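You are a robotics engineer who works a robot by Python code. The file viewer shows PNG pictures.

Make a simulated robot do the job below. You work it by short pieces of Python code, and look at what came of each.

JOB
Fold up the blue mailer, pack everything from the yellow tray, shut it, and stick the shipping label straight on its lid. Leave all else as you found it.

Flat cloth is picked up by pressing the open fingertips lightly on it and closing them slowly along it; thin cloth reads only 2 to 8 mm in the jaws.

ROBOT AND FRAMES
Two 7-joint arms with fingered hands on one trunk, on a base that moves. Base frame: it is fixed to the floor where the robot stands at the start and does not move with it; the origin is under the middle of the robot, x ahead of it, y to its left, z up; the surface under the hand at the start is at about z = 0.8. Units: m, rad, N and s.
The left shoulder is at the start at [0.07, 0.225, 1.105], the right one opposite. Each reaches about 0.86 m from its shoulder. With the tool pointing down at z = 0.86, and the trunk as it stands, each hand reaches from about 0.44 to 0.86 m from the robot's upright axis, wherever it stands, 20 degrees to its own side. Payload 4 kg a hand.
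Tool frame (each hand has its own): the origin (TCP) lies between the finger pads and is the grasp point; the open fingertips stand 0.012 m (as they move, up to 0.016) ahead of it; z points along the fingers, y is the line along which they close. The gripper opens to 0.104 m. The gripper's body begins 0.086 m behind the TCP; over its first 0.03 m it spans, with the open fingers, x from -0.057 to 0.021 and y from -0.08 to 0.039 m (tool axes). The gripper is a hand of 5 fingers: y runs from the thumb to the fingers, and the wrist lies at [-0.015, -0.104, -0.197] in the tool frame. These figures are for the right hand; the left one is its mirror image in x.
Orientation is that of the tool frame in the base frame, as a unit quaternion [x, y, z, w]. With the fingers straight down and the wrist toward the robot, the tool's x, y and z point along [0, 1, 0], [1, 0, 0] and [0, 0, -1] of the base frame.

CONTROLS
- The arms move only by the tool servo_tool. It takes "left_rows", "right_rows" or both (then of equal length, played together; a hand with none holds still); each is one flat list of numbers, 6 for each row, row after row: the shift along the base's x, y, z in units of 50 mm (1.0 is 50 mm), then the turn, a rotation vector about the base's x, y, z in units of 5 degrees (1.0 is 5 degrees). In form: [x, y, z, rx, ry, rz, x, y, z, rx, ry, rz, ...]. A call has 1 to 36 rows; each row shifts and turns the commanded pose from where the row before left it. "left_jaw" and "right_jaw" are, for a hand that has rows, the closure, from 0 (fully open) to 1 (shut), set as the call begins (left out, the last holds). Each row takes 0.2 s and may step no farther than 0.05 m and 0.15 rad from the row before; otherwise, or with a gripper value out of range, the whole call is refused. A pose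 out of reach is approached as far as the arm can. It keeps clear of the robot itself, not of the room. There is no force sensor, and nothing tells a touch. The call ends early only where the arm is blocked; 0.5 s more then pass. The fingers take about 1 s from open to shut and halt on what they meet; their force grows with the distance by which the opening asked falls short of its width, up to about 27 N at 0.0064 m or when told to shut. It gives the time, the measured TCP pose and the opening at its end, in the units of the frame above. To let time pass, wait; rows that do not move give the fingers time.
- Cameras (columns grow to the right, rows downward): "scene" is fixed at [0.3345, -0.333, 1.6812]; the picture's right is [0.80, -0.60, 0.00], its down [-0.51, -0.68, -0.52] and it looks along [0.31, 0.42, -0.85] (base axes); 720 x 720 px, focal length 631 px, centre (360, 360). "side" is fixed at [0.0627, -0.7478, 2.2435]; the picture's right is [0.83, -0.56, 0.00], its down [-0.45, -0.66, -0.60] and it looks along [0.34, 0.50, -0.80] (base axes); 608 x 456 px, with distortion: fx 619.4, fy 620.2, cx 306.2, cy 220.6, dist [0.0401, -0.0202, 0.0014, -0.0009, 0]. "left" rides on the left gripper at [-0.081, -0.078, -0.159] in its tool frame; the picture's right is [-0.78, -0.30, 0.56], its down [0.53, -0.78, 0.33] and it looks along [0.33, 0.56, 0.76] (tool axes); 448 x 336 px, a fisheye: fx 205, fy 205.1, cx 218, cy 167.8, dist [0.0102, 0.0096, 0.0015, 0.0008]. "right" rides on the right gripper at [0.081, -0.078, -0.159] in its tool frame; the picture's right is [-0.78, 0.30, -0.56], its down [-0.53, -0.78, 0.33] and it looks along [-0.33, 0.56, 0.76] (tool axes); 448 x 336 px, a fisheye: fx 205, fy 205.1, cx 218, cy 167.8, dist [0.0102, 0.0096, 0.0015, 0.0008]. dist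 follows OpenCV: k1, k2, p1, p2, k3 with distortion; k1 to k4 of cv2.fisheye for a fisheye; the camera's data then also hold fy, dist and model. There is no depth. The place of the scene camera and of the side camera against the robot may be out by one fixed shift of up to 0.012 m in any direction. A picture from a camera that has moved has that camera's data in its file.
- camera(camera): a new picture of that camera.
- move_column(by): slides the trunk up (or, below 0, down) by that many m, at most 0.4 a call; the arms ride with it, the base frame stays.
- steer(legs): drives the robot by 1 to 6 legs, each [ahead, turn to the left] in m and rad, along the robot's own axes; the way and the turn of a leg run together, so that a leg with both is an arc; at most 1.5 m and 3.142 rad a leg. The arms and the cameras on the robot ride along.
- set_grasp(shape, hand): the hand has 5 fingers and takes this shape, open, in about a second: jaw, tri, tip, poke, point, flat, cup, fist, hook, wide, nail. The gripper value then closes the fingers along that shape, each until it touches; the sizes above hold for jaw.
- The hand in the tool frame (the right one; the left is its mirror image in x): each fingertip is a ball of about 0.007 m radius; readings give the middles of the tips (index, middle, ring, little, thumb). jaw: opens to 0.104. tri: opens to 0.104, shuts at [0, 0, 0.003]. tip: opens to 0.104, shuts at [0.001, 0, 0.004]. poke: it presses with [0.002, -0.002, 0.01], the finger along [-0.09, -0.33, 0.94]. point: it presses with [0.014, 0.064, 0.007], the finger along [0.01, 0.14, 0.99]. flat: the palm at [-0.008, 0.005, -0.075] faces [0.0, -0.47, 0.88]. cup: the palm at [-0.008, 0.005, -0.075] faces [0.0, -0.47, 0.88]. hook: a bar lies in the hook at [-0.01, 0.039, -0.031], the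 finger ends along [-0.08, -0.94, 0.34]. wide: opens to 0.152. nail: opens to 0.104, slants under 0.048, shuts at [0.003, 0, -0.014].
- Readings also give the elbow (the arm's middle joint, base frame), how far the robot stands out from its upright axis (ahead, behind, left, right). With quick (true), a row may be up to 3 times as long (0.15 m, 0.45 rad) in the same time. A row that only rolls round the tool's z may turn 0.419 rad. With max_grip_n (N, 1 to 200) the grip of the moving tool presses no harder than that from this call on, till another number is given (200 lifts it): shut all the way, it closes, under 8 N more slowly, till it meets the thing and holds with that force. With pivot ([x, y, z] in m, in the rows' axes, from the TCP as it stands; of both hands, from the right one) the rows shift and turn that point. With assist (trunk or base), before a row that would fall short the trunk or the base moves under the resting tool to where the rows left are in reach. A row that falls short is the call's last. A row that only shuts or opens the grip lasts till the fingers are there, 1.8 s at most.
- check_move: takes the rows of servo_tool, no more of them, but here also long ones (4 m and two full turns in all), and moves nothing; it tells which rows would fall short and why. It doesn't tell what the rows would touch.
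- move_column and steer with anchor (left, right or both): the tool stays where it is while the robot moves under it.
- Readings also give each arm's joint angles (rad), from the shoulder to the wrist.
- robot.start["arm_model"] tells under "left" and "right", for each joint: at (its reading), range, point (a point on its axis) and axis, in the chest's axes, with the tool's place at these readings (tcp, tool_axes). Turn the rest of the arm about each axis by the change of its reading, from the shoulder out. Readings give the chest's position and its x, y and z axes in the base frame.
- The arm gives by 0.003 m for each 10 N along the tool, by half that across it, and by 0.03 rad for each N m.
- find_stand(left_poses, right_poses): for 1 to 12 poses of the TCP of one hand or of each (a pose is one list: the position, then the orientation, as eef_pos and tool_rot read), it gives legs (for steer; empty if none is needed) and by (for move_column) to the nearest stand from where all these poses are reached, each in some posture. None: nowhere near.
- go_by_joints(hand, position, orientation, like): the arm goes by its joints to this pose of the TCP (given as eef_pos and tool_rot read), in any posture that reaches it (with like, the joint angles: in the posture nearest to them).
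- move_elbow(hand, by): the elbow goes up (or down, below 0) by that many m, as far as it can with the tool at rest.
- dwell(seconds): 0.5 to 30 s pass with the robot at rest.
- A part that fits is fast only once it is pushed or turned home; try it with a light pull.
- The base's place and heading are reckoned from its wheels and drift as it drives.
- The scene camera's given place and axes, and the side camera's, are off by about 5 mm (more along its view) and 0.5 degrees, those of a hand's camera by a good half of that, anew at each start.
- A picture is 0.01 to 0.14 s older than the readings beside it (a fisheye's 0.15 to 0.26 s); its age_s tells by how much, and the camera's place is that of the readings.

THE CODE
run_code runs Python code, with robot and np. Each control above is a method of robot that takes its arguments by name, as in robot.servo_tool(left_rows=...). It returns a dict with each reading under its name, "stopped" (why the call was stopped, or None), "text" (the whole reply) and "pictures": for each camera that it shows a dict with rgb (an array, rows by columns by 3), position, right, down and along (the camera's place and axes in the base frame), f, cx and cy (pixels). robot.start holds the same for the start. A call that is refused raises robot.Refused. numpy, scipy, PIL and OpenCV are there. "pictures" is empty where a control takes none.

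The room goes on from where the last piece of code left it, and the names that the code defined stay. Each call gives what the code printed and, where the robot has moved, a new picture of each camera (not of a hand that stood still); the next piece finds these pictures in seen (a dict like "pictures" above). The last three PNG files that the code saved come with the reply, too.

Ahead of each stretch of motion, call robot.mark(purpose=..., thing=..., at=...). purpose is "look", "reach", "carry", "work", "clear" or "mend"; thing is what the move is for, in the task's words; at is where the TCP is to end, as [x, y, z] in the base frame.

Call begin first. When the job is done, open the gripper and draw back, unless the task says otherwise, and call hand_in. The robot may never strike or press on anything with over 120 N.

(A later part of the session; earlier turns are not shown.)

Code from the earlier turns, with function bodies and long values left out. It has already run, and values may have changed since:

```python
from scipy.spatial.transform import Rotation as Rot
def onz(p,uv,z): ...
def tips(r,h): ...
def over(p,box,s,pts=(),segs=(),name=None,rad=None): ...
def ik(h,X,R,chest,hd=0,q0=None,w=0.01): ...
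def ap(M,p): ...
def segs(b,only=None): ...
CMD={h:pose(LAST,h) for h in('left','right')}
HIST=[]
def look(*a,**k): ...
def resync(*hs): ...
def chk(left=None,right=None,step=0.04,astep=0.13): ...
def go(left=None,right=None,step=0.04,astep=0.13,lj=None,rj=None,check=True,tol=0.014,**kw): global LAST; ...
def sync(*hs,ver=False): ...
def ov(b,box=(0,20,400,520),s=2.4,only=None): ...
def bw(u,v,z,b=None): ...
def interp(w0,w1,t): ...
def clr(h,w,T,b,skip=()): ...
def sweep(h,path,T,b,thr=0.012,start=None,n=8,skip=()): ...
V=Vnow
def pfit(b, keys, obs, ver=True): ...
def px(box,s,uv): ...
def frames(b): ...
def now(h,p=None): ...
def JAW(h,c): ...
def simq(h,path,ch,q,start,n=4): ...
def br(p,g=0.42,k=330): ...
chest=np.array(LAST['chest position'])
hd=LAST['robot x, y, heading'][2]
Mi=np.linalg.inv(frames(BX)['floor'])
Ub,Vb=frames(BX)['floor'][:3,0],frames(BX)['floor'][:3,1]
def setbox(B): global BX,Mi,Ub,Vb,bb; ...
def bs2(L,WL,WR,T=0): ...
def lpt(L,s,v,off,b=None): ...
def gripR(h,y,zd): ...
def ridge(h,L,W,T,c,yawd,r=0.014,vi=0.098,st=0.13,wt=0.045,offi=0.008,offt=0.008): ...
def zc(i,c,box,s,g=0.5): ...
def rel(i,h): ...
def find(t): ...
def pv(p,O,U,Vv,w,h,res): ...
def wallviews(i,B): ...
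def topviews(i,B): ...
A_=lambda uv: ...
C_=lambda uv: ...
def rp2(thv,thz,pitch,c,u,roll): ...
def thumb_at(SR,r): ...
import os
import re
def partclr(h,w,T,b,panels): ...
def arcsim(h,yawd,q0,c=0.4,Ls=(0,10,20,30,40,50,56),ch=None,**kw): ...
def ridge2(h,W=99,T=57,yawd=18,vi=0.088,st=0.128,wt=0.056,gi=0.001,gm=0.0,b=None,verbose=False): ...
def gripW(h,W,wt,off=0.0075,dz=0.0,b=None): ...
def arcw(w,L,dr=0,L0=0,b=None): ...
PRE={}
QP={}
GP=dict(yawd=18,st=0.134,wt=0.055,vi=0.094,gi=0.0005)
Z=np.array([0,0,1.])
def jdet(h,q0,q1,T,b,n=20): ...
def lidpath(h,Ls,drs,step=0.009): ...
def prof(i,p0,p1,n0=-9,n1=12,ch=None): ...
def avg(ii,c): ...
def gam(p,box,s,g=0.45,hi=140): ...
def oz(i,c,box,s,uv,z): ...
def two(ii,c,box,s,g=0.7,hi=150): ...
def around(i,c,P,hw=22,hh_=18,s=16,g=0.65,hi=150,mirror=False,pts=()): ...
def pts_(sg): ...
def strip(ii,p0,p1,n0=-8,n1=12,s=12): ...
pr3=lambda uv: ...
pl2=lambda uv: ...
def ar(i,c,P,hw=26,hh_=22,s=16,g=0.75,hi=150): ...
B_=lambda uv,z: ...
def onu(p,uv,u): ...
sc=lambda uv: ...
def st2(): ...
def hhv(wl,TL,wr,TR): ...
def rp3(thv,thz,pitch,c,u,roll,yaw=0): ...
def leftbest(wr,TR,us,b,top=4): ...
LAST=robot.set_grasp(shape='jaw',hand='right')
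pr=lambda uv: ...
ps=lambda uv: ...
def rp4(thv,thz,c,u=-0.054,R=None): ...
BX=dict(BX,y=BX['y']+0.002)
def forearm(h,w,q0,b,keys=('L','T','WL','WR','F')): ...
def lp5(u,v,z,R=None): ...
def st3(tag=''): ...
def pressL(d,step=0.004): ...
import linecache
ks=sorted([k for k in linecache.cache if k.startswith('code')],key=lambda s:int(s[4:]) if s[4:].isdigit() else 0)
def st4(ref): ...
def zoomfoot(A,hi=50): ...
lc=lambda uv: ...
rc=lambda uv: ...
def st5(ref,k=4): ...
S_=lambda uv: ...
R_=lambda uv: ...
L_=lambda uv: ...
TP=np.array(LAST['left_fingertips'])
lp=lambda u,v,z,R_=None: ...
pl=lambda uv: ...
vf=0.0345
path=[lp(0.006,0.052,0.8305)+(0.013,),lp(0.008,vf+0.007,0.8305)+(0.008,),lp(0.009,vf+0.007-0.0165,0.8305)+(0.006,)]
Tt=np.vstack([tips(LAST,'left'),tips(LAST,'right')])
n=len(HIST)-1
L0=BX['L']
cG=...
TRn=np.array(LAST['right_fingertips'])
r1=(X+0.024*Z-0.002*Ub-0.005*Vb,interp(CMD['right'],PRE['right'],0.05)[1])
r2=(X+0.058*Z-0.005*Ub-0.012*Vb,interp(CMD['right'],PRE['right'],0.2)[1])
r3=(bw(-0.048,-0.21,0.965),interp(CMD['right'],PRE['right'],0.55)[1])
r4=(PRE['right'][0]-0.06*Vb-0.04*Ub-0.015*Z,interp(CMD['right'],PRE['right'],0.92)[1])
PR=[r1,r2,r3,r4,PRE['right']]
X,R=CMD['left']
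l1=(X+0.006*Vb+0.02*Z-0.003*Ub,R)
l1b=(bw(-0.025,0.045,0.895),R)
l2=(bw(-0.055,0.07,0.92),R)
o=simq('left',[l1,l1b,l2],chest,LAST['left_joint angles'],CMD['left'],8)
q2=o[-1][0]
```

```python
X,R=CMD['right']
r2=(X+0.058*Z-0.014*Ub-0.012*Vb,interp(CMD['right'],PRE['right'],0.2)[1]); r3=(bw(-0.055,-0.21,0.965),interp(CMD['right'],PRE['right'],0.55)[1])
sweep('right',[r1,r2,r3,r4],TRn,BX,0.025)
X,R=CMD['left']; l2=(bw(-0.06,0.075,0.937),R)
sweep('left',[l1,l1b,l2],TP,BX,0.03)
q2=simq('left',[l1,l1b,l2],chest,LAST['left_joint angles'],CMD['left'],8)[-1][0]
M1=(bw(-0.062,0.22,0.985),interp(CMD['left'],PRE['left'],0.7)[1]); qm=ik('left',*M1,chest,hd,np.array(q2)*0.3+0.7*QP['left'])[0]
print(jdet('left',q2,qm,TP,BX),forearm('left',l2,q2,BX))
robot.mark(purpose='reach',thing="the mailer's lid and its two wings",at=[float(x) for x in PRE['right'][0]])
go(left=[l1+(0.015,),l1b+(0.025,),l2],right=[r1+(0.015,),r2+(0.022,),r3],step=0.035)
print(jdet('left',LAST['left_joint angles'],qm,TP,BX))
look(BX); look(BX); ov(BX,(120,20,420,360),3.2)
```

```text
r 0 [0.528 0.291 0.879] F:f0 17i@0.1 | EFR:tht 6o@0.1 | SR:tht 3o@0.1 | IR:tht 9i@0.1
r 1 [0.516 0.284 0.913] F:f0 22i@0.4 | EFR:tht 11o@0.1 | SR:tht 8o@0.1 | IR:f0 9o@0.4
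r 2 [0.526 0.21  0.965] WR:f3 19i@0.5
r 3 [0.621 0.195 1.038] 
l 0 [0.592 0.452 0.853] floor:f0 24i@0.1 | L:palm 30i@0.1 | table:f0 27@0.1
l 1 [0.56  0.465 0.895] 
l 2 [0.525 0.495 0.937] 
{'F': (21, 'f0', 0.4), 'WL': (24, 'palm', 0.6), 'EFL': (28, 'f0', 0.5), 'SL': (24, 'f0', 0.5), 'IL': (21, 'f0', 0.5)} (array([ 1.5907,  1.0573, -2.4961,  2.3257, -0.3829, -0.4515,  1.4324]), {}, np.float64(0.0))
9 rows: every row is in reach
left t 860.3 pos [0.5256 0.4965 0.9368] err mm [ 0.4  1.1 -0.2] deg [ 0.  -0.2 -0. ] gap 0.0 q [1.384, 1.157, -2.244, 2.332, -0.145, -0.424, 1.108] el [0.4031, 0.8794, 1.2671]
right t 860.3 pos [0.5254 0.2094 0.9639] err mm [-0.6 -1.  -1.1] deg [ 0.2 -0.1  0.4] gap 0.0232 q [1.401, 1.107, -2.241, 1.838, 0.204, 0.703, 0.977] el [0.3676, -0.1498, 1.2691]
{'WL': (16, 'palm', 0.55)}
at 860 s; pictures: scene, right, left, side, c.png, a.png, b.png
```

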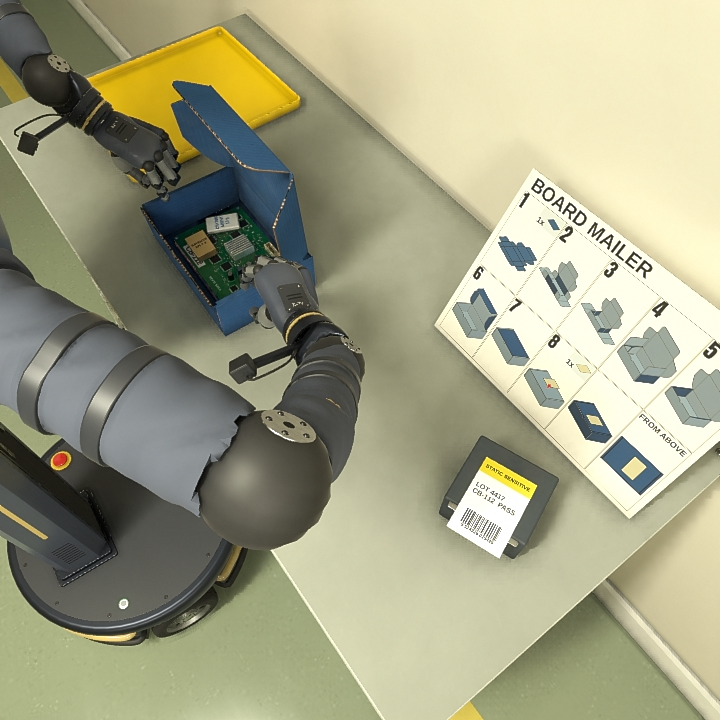

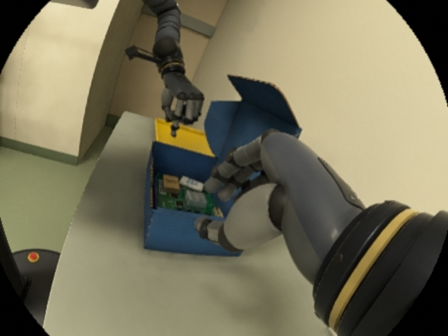

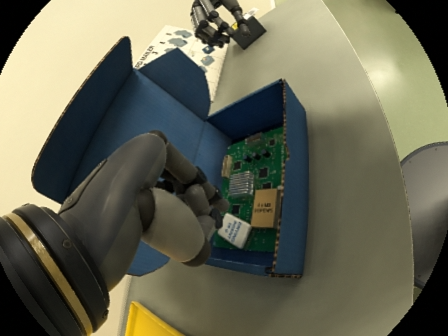

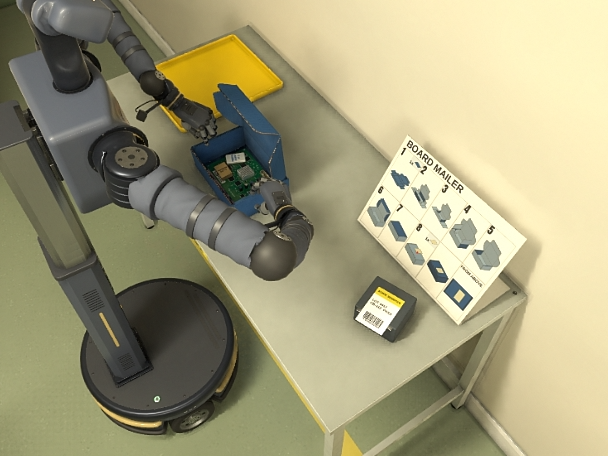

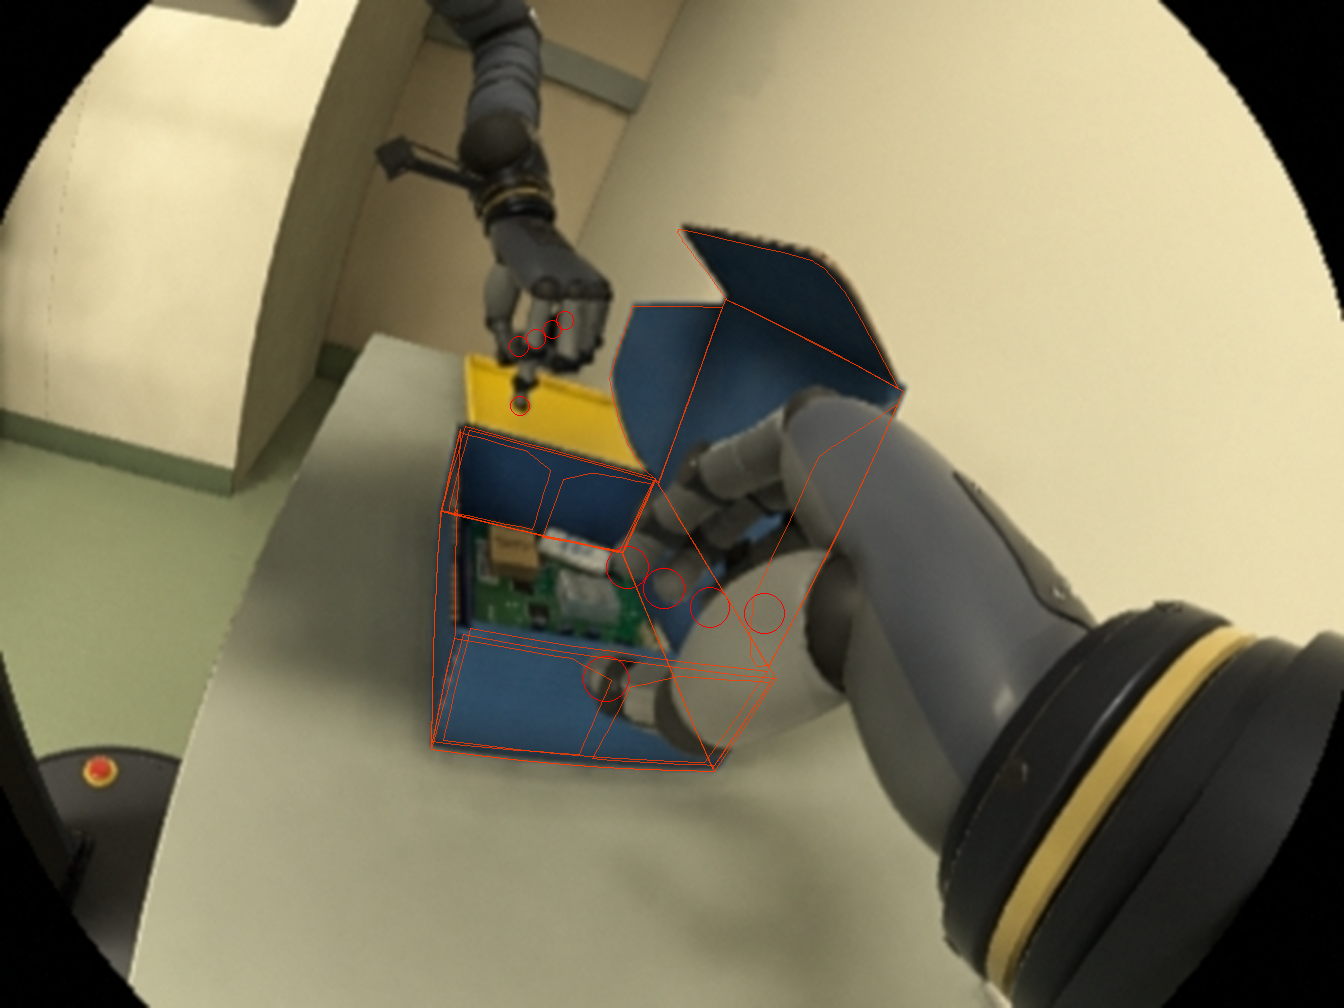

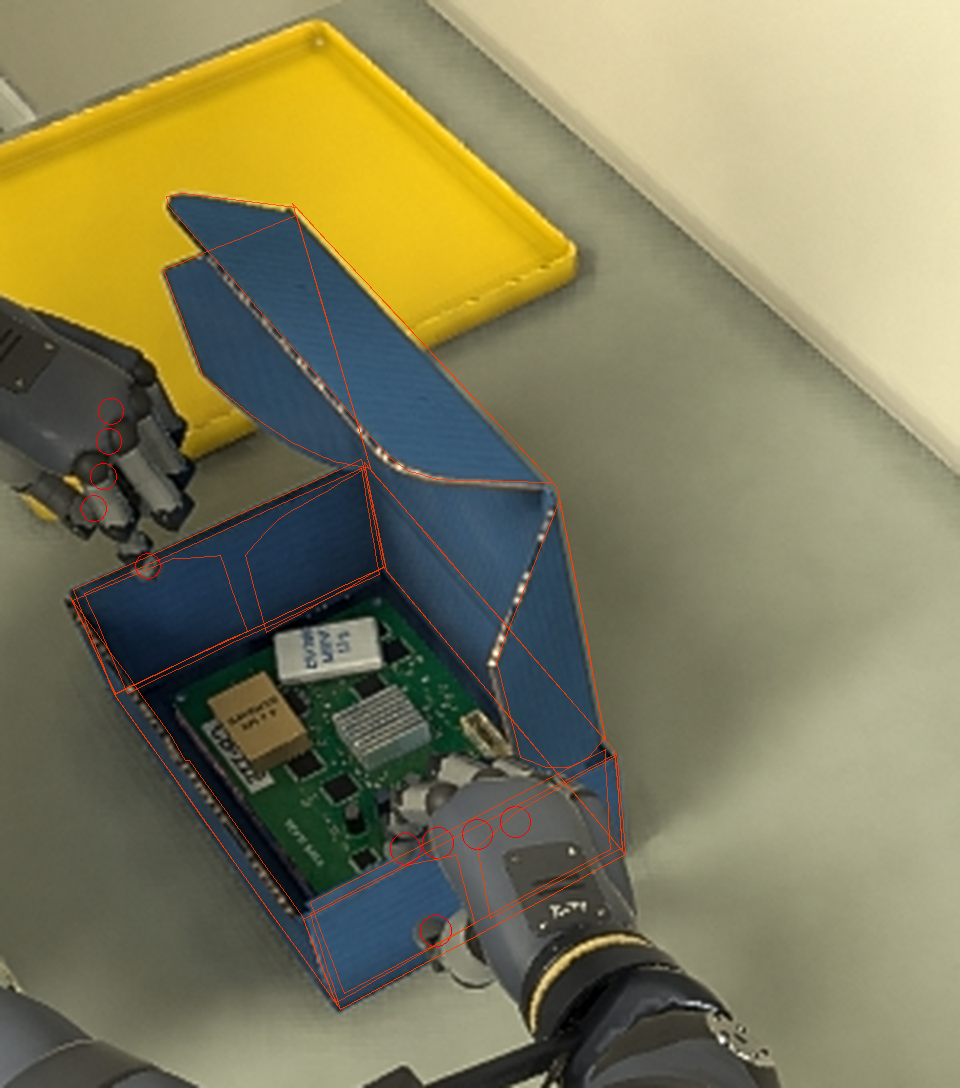

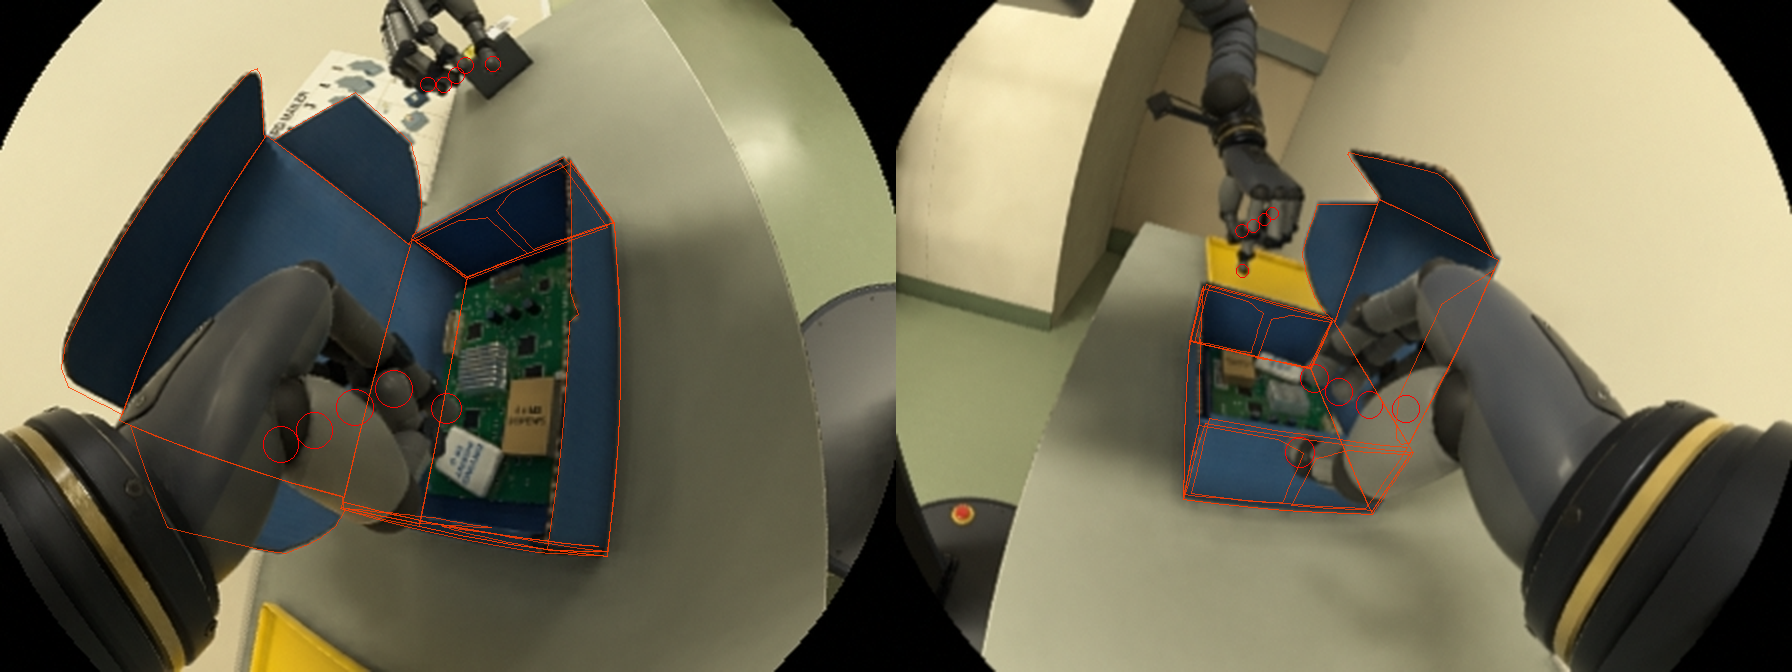

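```python
q2=np.array(LAST['left_joint angles'])
M1=(bw(-0.072,0.22,0.985),interp(CMD['left'],PRE['left'],0.7)[1]); qm=ik('left',*M1,chest,hd,q2*0.3+0.7*QP['left'])[0]
d=jdet('left',q2,qm,TP,BX); print(np.round(qm,2),d)
assert all(v[0]>=18 for v in d.values())
robot.mark(purpose='reach',thing="the mailer's lid and its two wings",at=[float(x) for x in PRE['left'][0]])
LAST=robot.go_by_joints(hand='left',position=[float(x) for x in M1[0]],orientation=[float(x) for x in Rot.from_matrix(M1[1]).as_quat()],like=[float(x) for x in qm])
print(LAST['stopped'],LAST['left_eef_pos'],LAST['left_joint angles'],LAST['chest position']); resync('left')
LAST=robot.set_grasp(shape='jaw',hand='left'); sync('left')
l4=(PRE['left'][0]+0.055*Vb-0.03*Ub-0.012*Z,interp(M1,PRE['left'],0.8)[1])
sweep('left',[l4,PRE['left']],JAW('left',0.2),BX,0.03); sweep('right',[r4,PRE['right']],JAW('right',cG),BX,0.03)
if LAST['left_joint angles'][5]>0.5:
    go(left=[l4,PRE['left']+(0.025,)],right=[r4,PRE['right']+(0.025,)],lj=cG,rj=cG,max_grip_n=200)
look(BX); look(BX); ov(BX,(120,20,420,360),3.2); os.remove('c.png')
```

```text
[ 1.02  1.49 -1.92  1.74  0.23  1.01  1.09] {'WL': (22, 'palm', 0.55)}
None [0.5154, 0.6401, 0.9852] [1.025, 1.491, -1.929, 1.738, 0.234, 1.014, 1.084] [0.1653, 0.3704, 1.3109]
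l 0 [0.637 0.638 1.041] WL:f1 25o@0.4
l 1 [0.667 0.582 1.053] WL:tht 21o@1.0
r 0 [0.621 0.195 1.038] WR:f1 20o@0.4
r 1 [0.662 0.255 1.053] WR:tht 22o@1.0
7 rows: every row is in reach
left t 866.5 pos [0.6645 0.5826 1.0495] err mm [-2.2  0.4 -3.3] deg [0.1 0.6 0. ] gap 0.0682 q [1.089, 1.122, -1.773, 1.388, 0.426, 1.15, 1.456] el [0.4021, 0.8756, 1.229]
right t 866.5 pos [0.6605 0.2545 1.0517] err mm [-1.4 -0.1 -1.1] deg [ 0.1 -0.1  0.4] gap 0.0672 q [1.255, 0.871, -1.979, 1.504, 0.653, 0.939, 1.25] el [0.4234, -0.11, 1.2318]
at 867 s; pictures: scene, right, left, side, a.png, b.png
```

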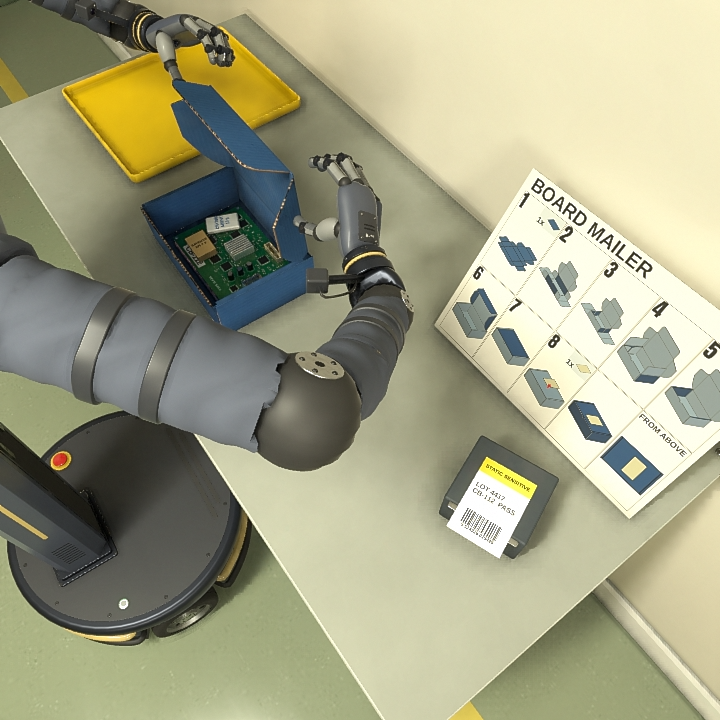

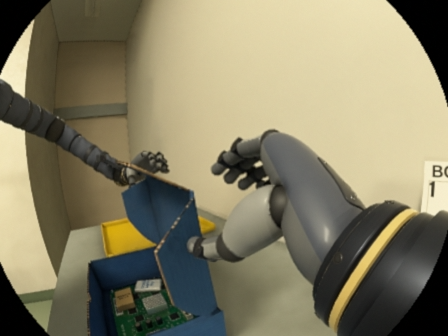

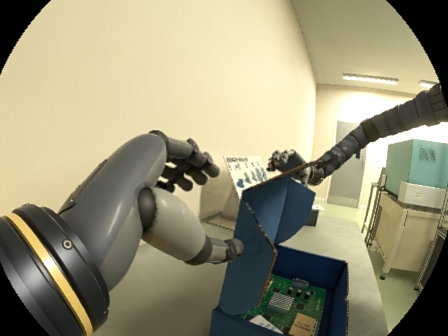

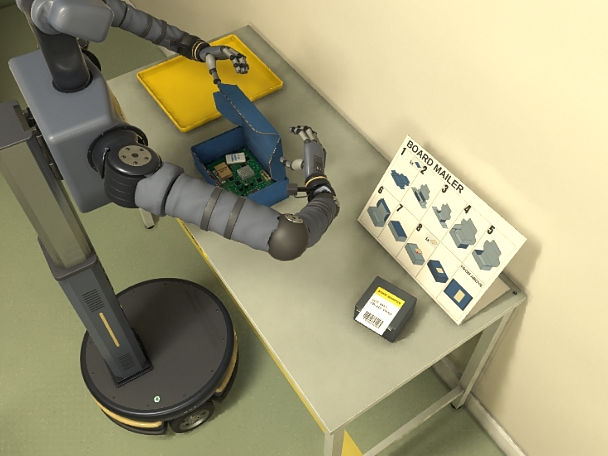

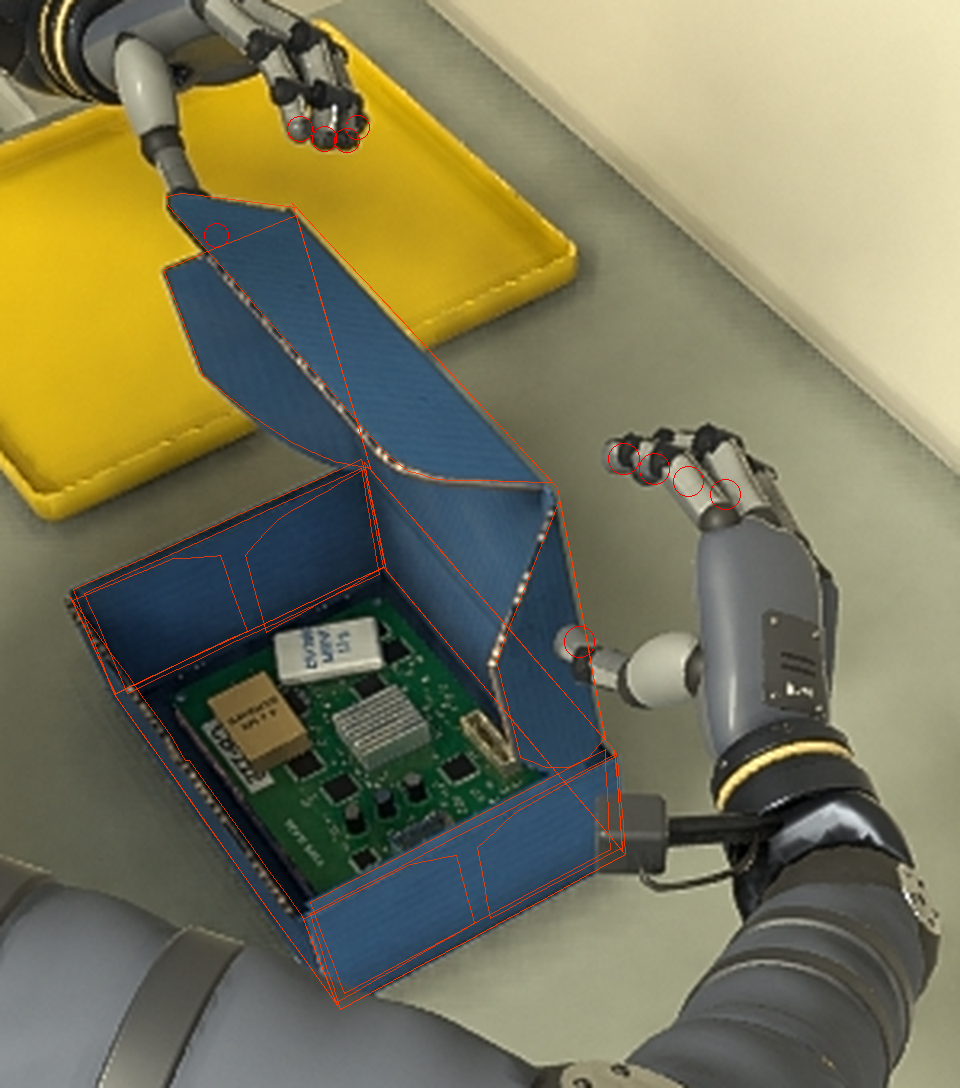

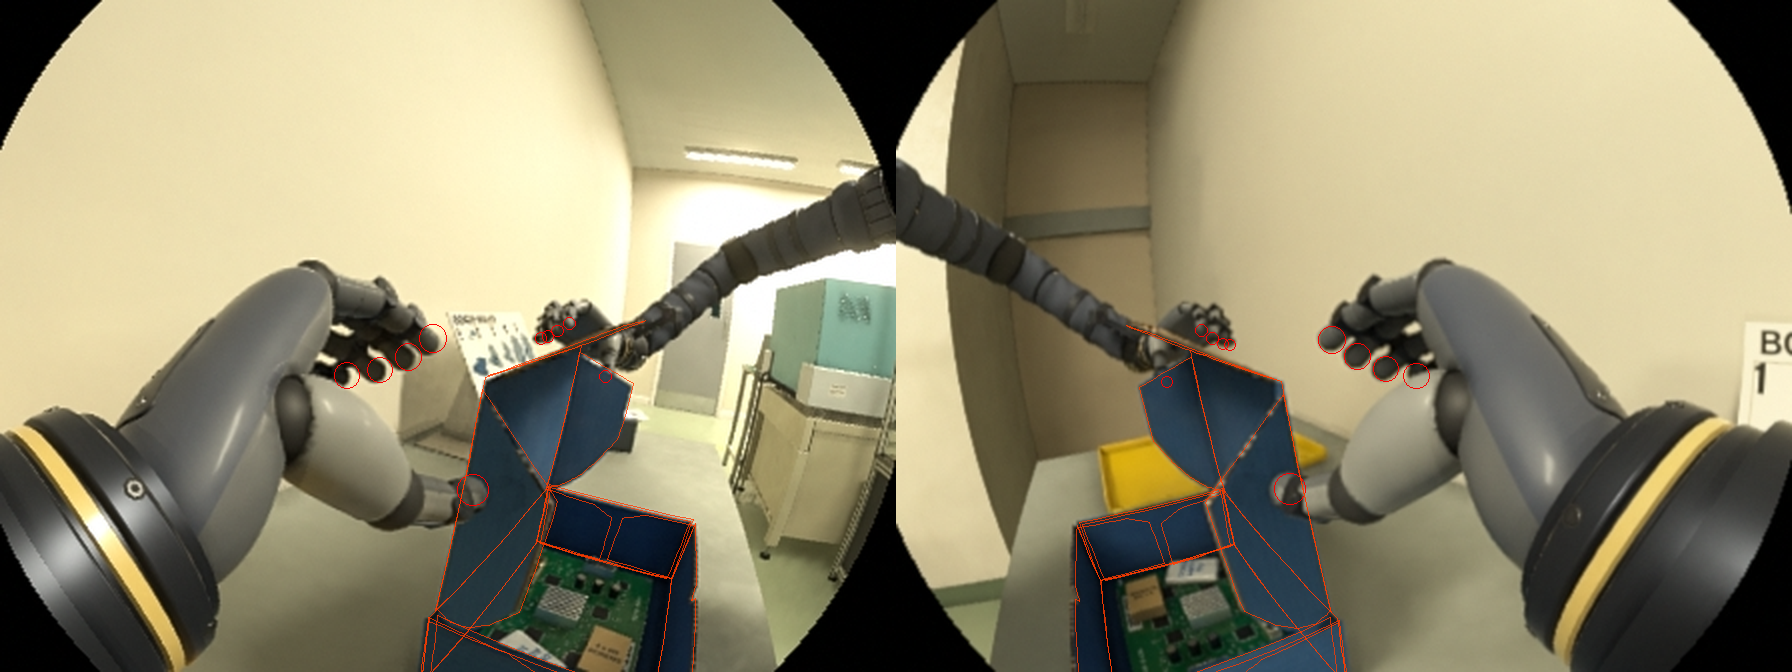

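```python
sync()
print([np.round((now(h)[0]-CMD[h][0])*1e3,1) for h in CMD])
seq=[(57,0.051,0.0095,0.004),(68,0.052,0.0075,0.004),(80,0.053,0.0075,0.004),(91,0.054,0.0075,0.003),(101,0.055,0.0075,0.001)]
PW={h:[arcw(gripW(h,W,wt,off,dz)[0],L0+0.5)+((0.014 if i==0 else 0.007),) for i,(W,wt,off,dz) in enumerate(seq)] for h in('left','right')}
for h in PW: sweep(h,PW[h],JAW(h,cG),[bs2(L0,57,57,57)]+[bs2(L0+0.5,W,W,57) for W,*_ in seq],0.012)
robot.mark(purpose='work',thing="the lid's two wings (fold them in)",at=[float(x) for x in PW['right'][-1][0]])
go(left=PW['left'],right=PW['right'])
bb=bs2(L0+0.5,101,101,57)
look(bb); look(bb); ov(bb,(120,20,420,360),3.2); os.remove('c.png')
```

```text
[array([-1.8,  2.6, -1. ]), array([-1.8, -0.1,  0. ])]
l 0 [0.654 0.565 1.048] WL:tht 2o@1.0
l 1 [0.646 0.556 1.047] L:f0 10o@1.0 | T:f0 9o@1.0 | WL:tht -1o@1.0
l 2 [0.641 0.546 1.047] L:f1 5o@1.0 | T:f1 5o@1.0 | WL:tht -1o@0.5
l 3 [0.637 0.536 1.046] L:f1 2o@1.0 | T:f1 2o@1.0 | WL:tht -1o@0.5
l 4 [0.636 0.527 1.043] L:f1 0o@1.0 | T:f1 0o@1.0 | WL:tht -1o@0.5
r 0 [0.65  0.272 1.048] WR:tht 2o@1.0
r 1 [0.642 0.281 1.047] L:f0 10o@1.0 | T:f0 9o@1.0 | WR:tht -0o@1.0
r 2 [0.637 0.291 1.047] L:f1 5o@1.0 | T:f1 5o@1.0 | WR:tht -1o@0.5
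r 3 [0.634 0.301 1.046] L:f1 2o@1.0 | T:f1 2o@1.0 | WR:tht -1o@0.5
r 4 [0.633 0.311 1.043] L:f1 0o@1.0 | T:f1 0o@1.0 | WR:tht -1o@0.5
10 rows: every row is in reach
left t 869.0 pos [0.6345 0.5272 1.0418] err mm [-1.7  0.5 -1.7] deg [-0.2  0.6  0. ] gap 0.0683 q [1.031, 1.122, -1.745, 1.576, 0.464, 0.993, 1.328] el [0.3929, 0.8748, 1.2252]
right t 869.0 pos [0.6327 0.3086 1.0431] err mm [-0.3 -2.3 -0.4] deg [-0.  -0.2  0.5] gap 0.066 q [1.194, 0.829, -1.939, 1.627, 0.726, 0.812, 1.089] el [0.4337, -0.0963, 1.2169]
at 869 s; pictures: scene, right, left, side, a.png, b.png
```

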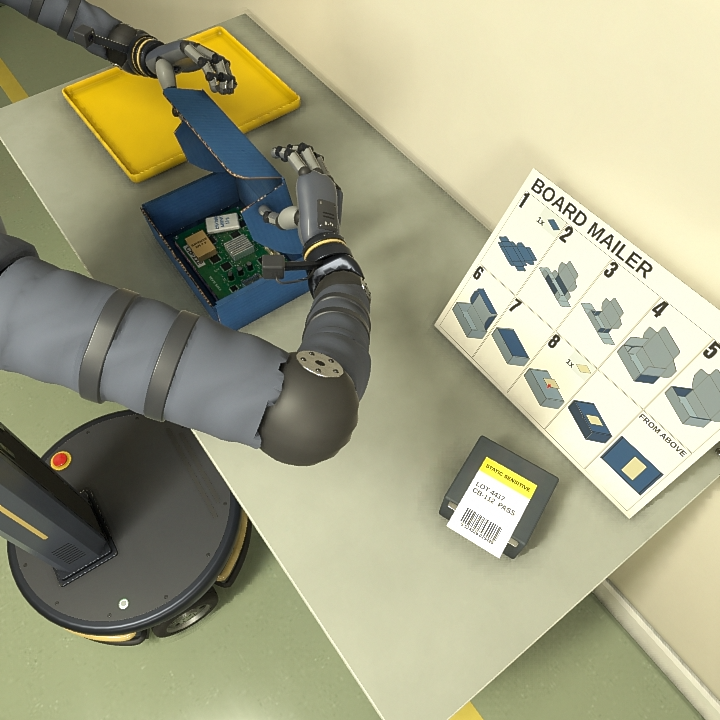

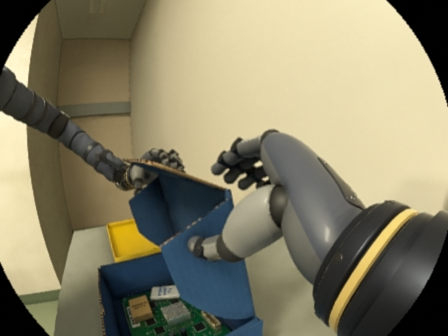

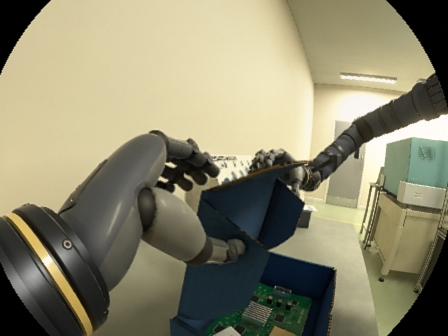

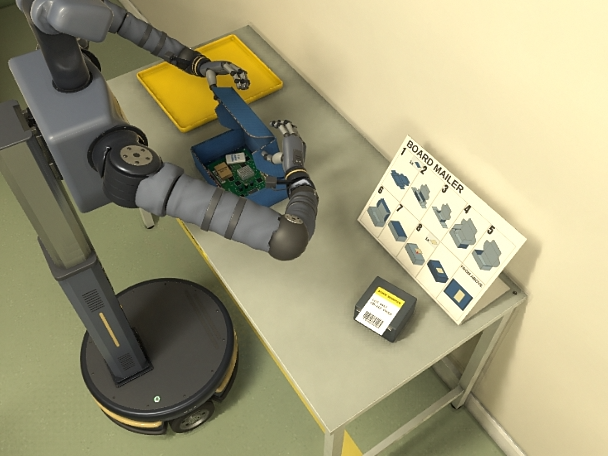

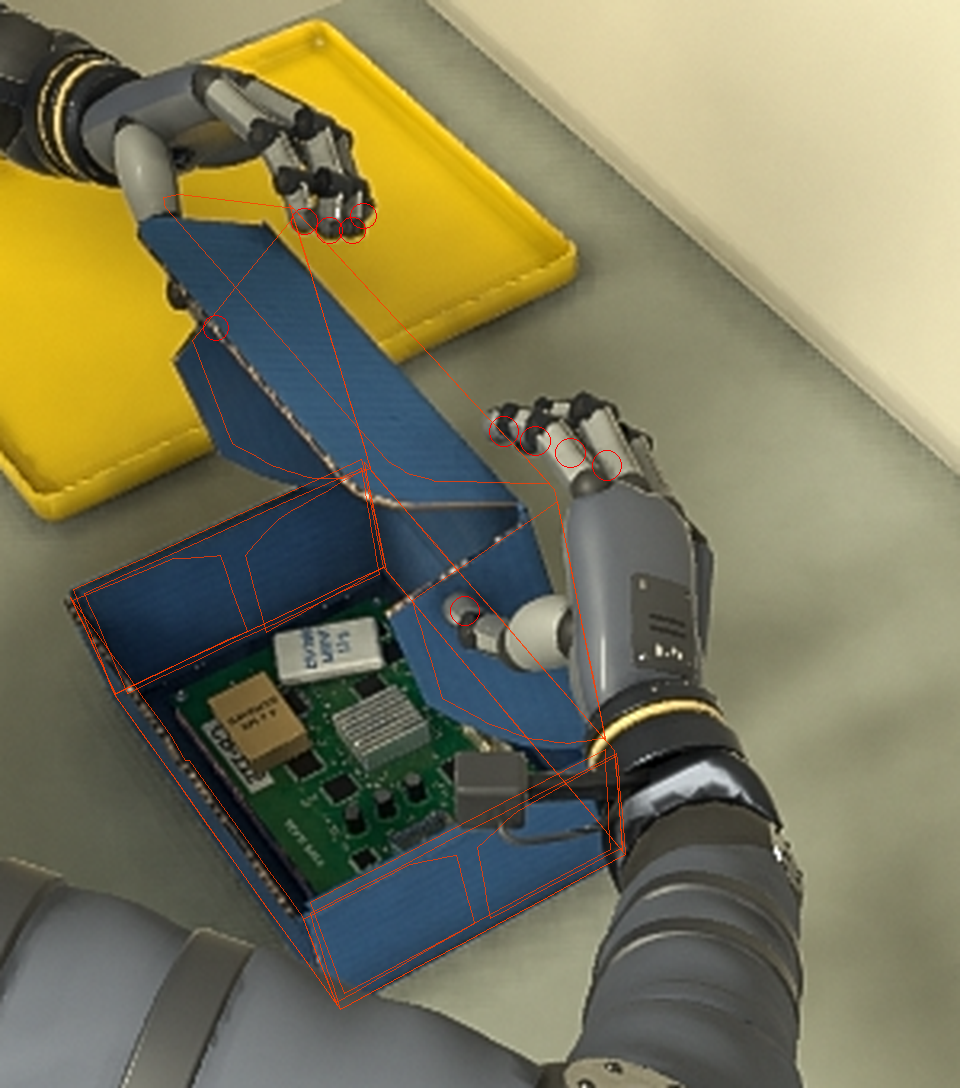

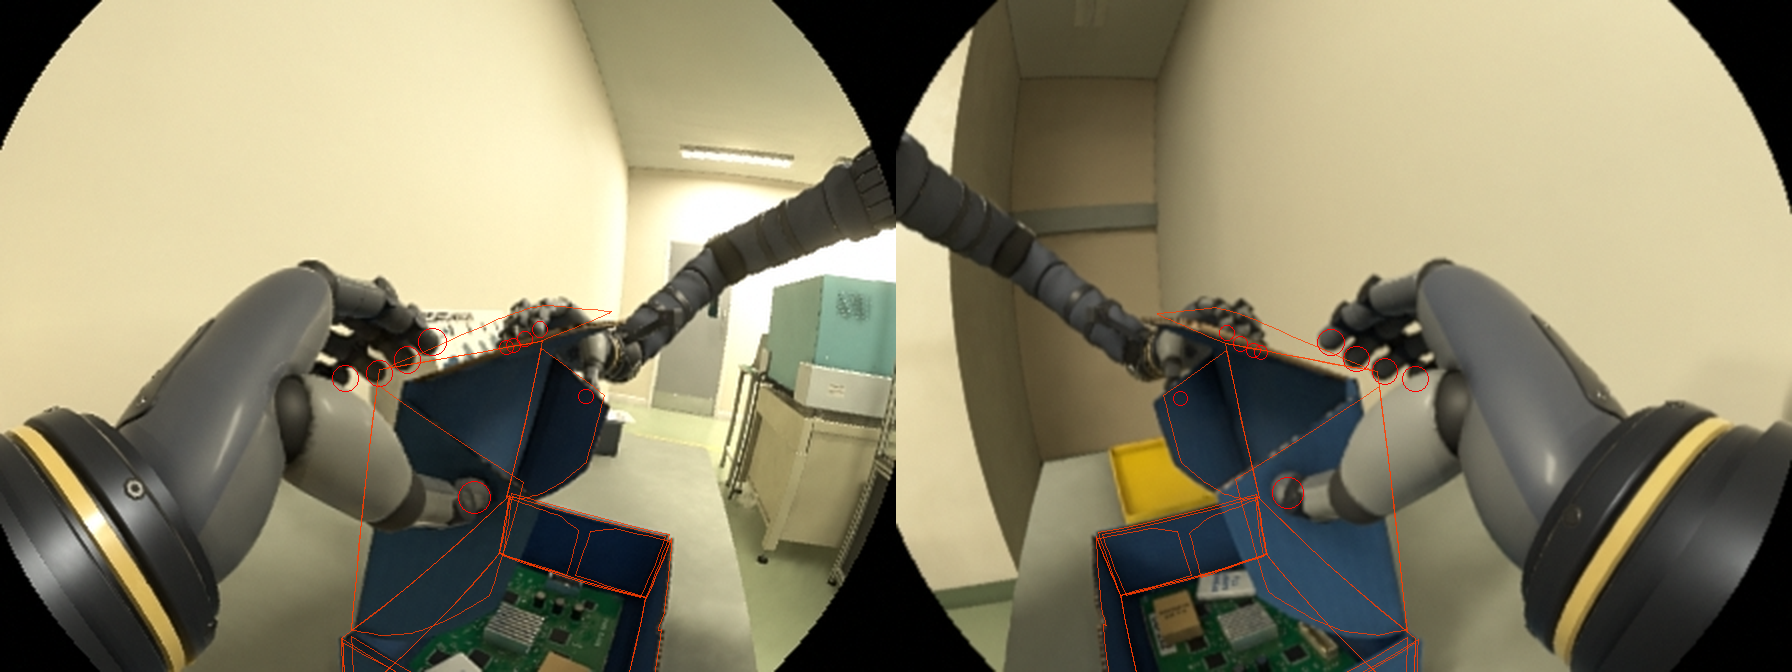

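```python
n=len(HIST)-1
gam(avg([n-1,n],'scene'),(150,70,340,290),5.5,0.8,230).save('a.png'); gam(avg([n-1,n],'left'),(160,140,345,336),6,0.6,200).save('b.png'); gam(avg([n-1,n],'right'),(90,140,275,336),6,0.6,200).save('c.png')
```

```text
at 869 s; pictures: a.png, b.png, c.png
```

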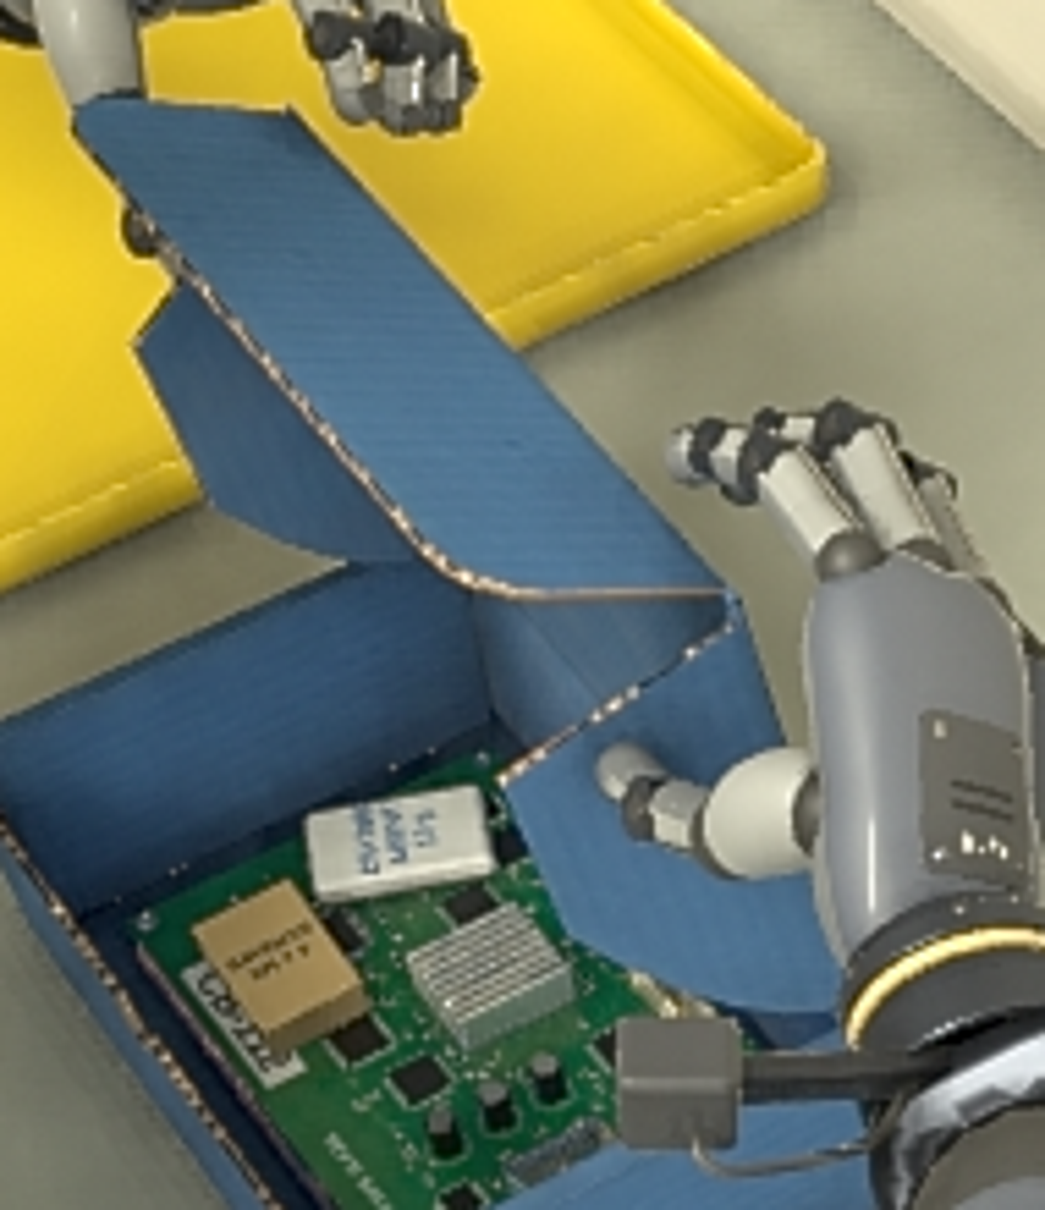

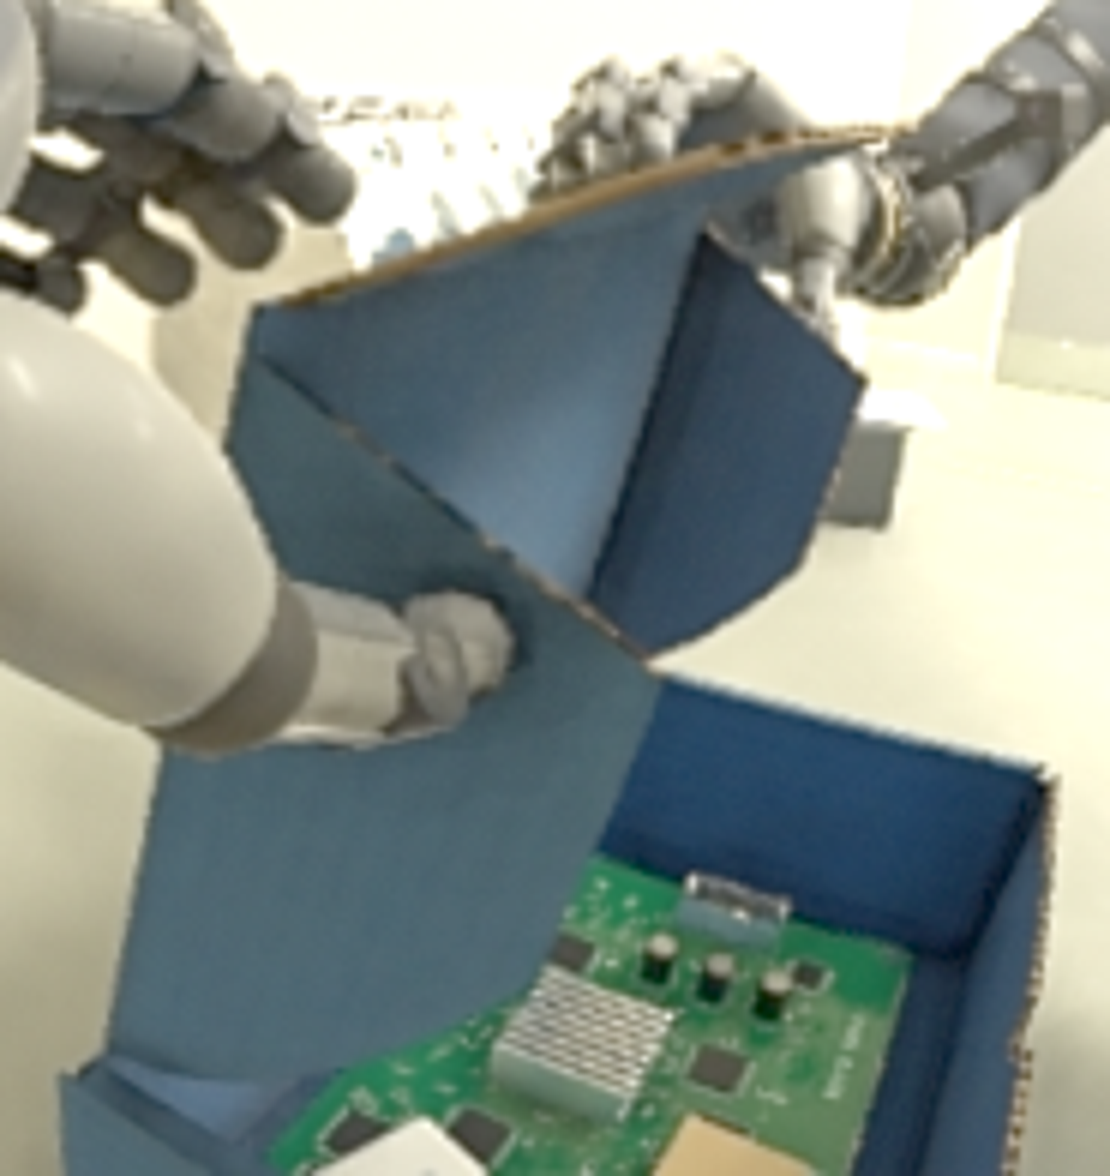

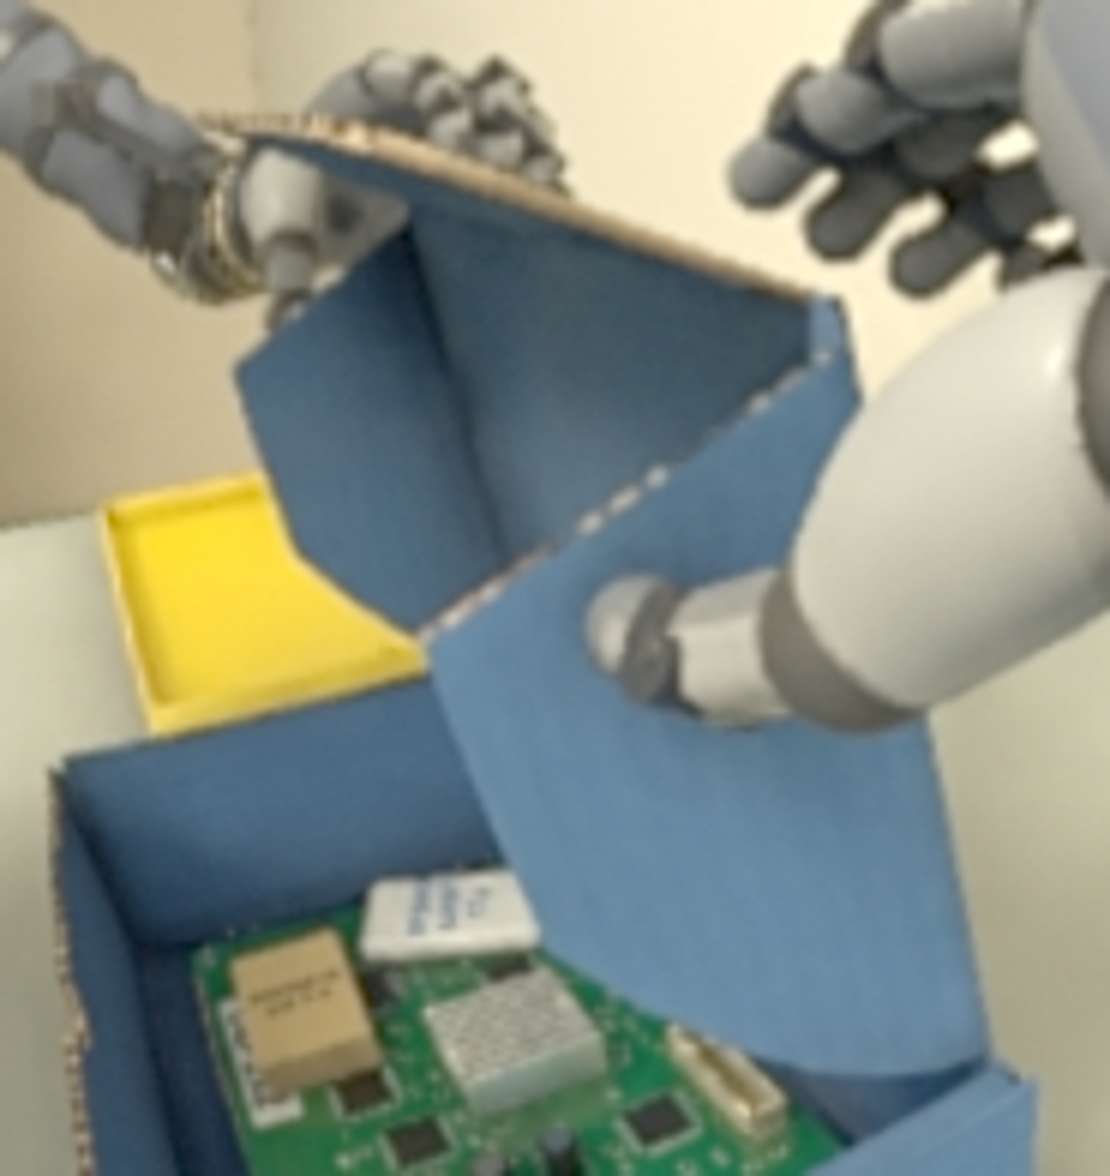

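```python
S_=lambda uv:px((150,70),5.5,uv); L_=lambda uv:px((160,140),6,uv); R_=lambda uv:px((90,140),6,uv)
obs=[('scene','L',(0.1764,0.123),S_((292,108))),('scene','L',(0.1764,-0.123),S_((738,596))),('scene','WL',(0.143,0.075),S_((135,345))),('scene','WL',(0.075,0.075),S_((210,503))),('scene','WR',(0.143,-0.075),S_((500,778))),('scene','WR',(0.075,-0.075),S_((572,938))),
('left','L',(0.1764,0.123),L_((257,305))),('left','WL',(0.143,0.075),L_((660,668))),('left','WR',(0.143,-0.075),L_((868,378))),('left','WR',(0.075,-0.075),L_((805,565))),('left','WL',(0.002,0),L_((108,1052))),('left','WR',(0.169,0),L_((703,232))),
('right','L',(0.1764,-0.123),R_((835,297))),('right','WR',(0.143,-0.075),R_((420,637))),('right','WL',(0.143,0.075),R_((235,372))),('right','WL',(0.075,0.075),R_((298,555))),('right','WR',(0.002,0),R_((988,1052))),('right','WL',(0.169,0),R_((410,222)))]
bb=pfit(bs2(8,101,101,57),['B','L','WL','WR'],obs)
G=frames(bb)
for h in('left','right'):
    Tn=tips(LAST,h); print(h,np.round(ap(np.linalg.inv(G['L']),Tn),4).tolist(),np.round(ap(np.linalg.inv(G['WL' if h=='left' else 'WR']),Tn[4]),4))
```

```text
{'B': 90.6203, 'L': 8.0416, 'WL': 99.2293, 'WR': 105.4847} [-0.2 -1.8  0.9 -0.7 -0.5 -1.1  1.1  0.8  0.9 -0.2  0.2 -0.7 -1.3 -1.6  1.8  1.2  1.6 -0.6  0.1  1.4 -1.2 -0.2 -0.3 -2.9 -0.5  0.6 -1.   0.1 -0.7  0.   0.1
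  1.8 -0.1 -0.1  0.9 -0.1]
left [[0.1887, 0.0905, -0.009], [0.1755, 0.0929, -0.0198], [0.1644, 0.0984, -0.0326], [0.1585, 0.1111, -0.0443], [0.1375, 0.1204, 0.0464]] [ 0.1375  0.0462 -0.0049]
right [[0.1895, -0.0917, -0.0105], [0.1768, -0.0937, -0.0226], [0.1665, -0.101, -0.0345], [0.1599, -0.1125, -0.0455], [0.1379, -0.1213, 0.044]] [ 0.1379 -0.0428 -0.0102]
at 869 s; pictures: none, as the robot has not moved
```

```python
B0=BX['B']
W0={h:gripW(h,101,0.055,0.0075,0.001)[0] for h in('left','right')}
G00=np.linalg.inv(frames(dict(BX,L=0))['L']); BXa=dict(BX)
def lidpose(w,B,L,dr=0,b=None):
    G1=frames(dict(b or BXa,B=B,L=L))['L']; M=G1@G00
    return (ap(M,w[0])+G1[:3,0]*dr,M[:3,:3]@w[1])
stp=[(90.6,7,-0.0005),(91.2,11,-0.001),(91.6,15,-0.0015),(91.8,19,-0.0015)]
P={h:[lidpose(W0[h],B,L,dr)+(0.007,) for B,L,dr in stp] for h in W0}
robot.mark(purpose='work',thing="the mailer's lid (lower it with the wings going inside)",at=[float(x) for x in lidpose(W0['right'],92,54)[0]])
go(left=P['left'],right=P['right'])
bb=dict(bs2(22,100,104,57),B=91.8)
look(bb); look(bb); ov(bb,(120,20,420,360),3.2); os.remove('c.png')
```

```text
9 rows: every row is in reach
left t 871.3 pos [0.5895 0.5274 1.0242] err mm [-1.2  0.  -0.4] deg [-0.1  0.3  0.2] gap 0.0673 q [0.885, 1.159, -1.689, 1.635, 0.454, 1.087, 0.953] el [0.3753, 0.8793, 1.2123]
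right t 871.3 pos [0.586  0.3118 1.0238] err mm [-1.5  0.2 -0.8] deg [ 0.3 -0.2  0.4] gap 0.0656 q [1.045, 0.874, -1.869, 1.695, 0.654, 0.878, 0.749] el [0.4057, -0.1073, 1.1915]
at 872 s; pictures: scene, right, left, side, a.png, b.png
```

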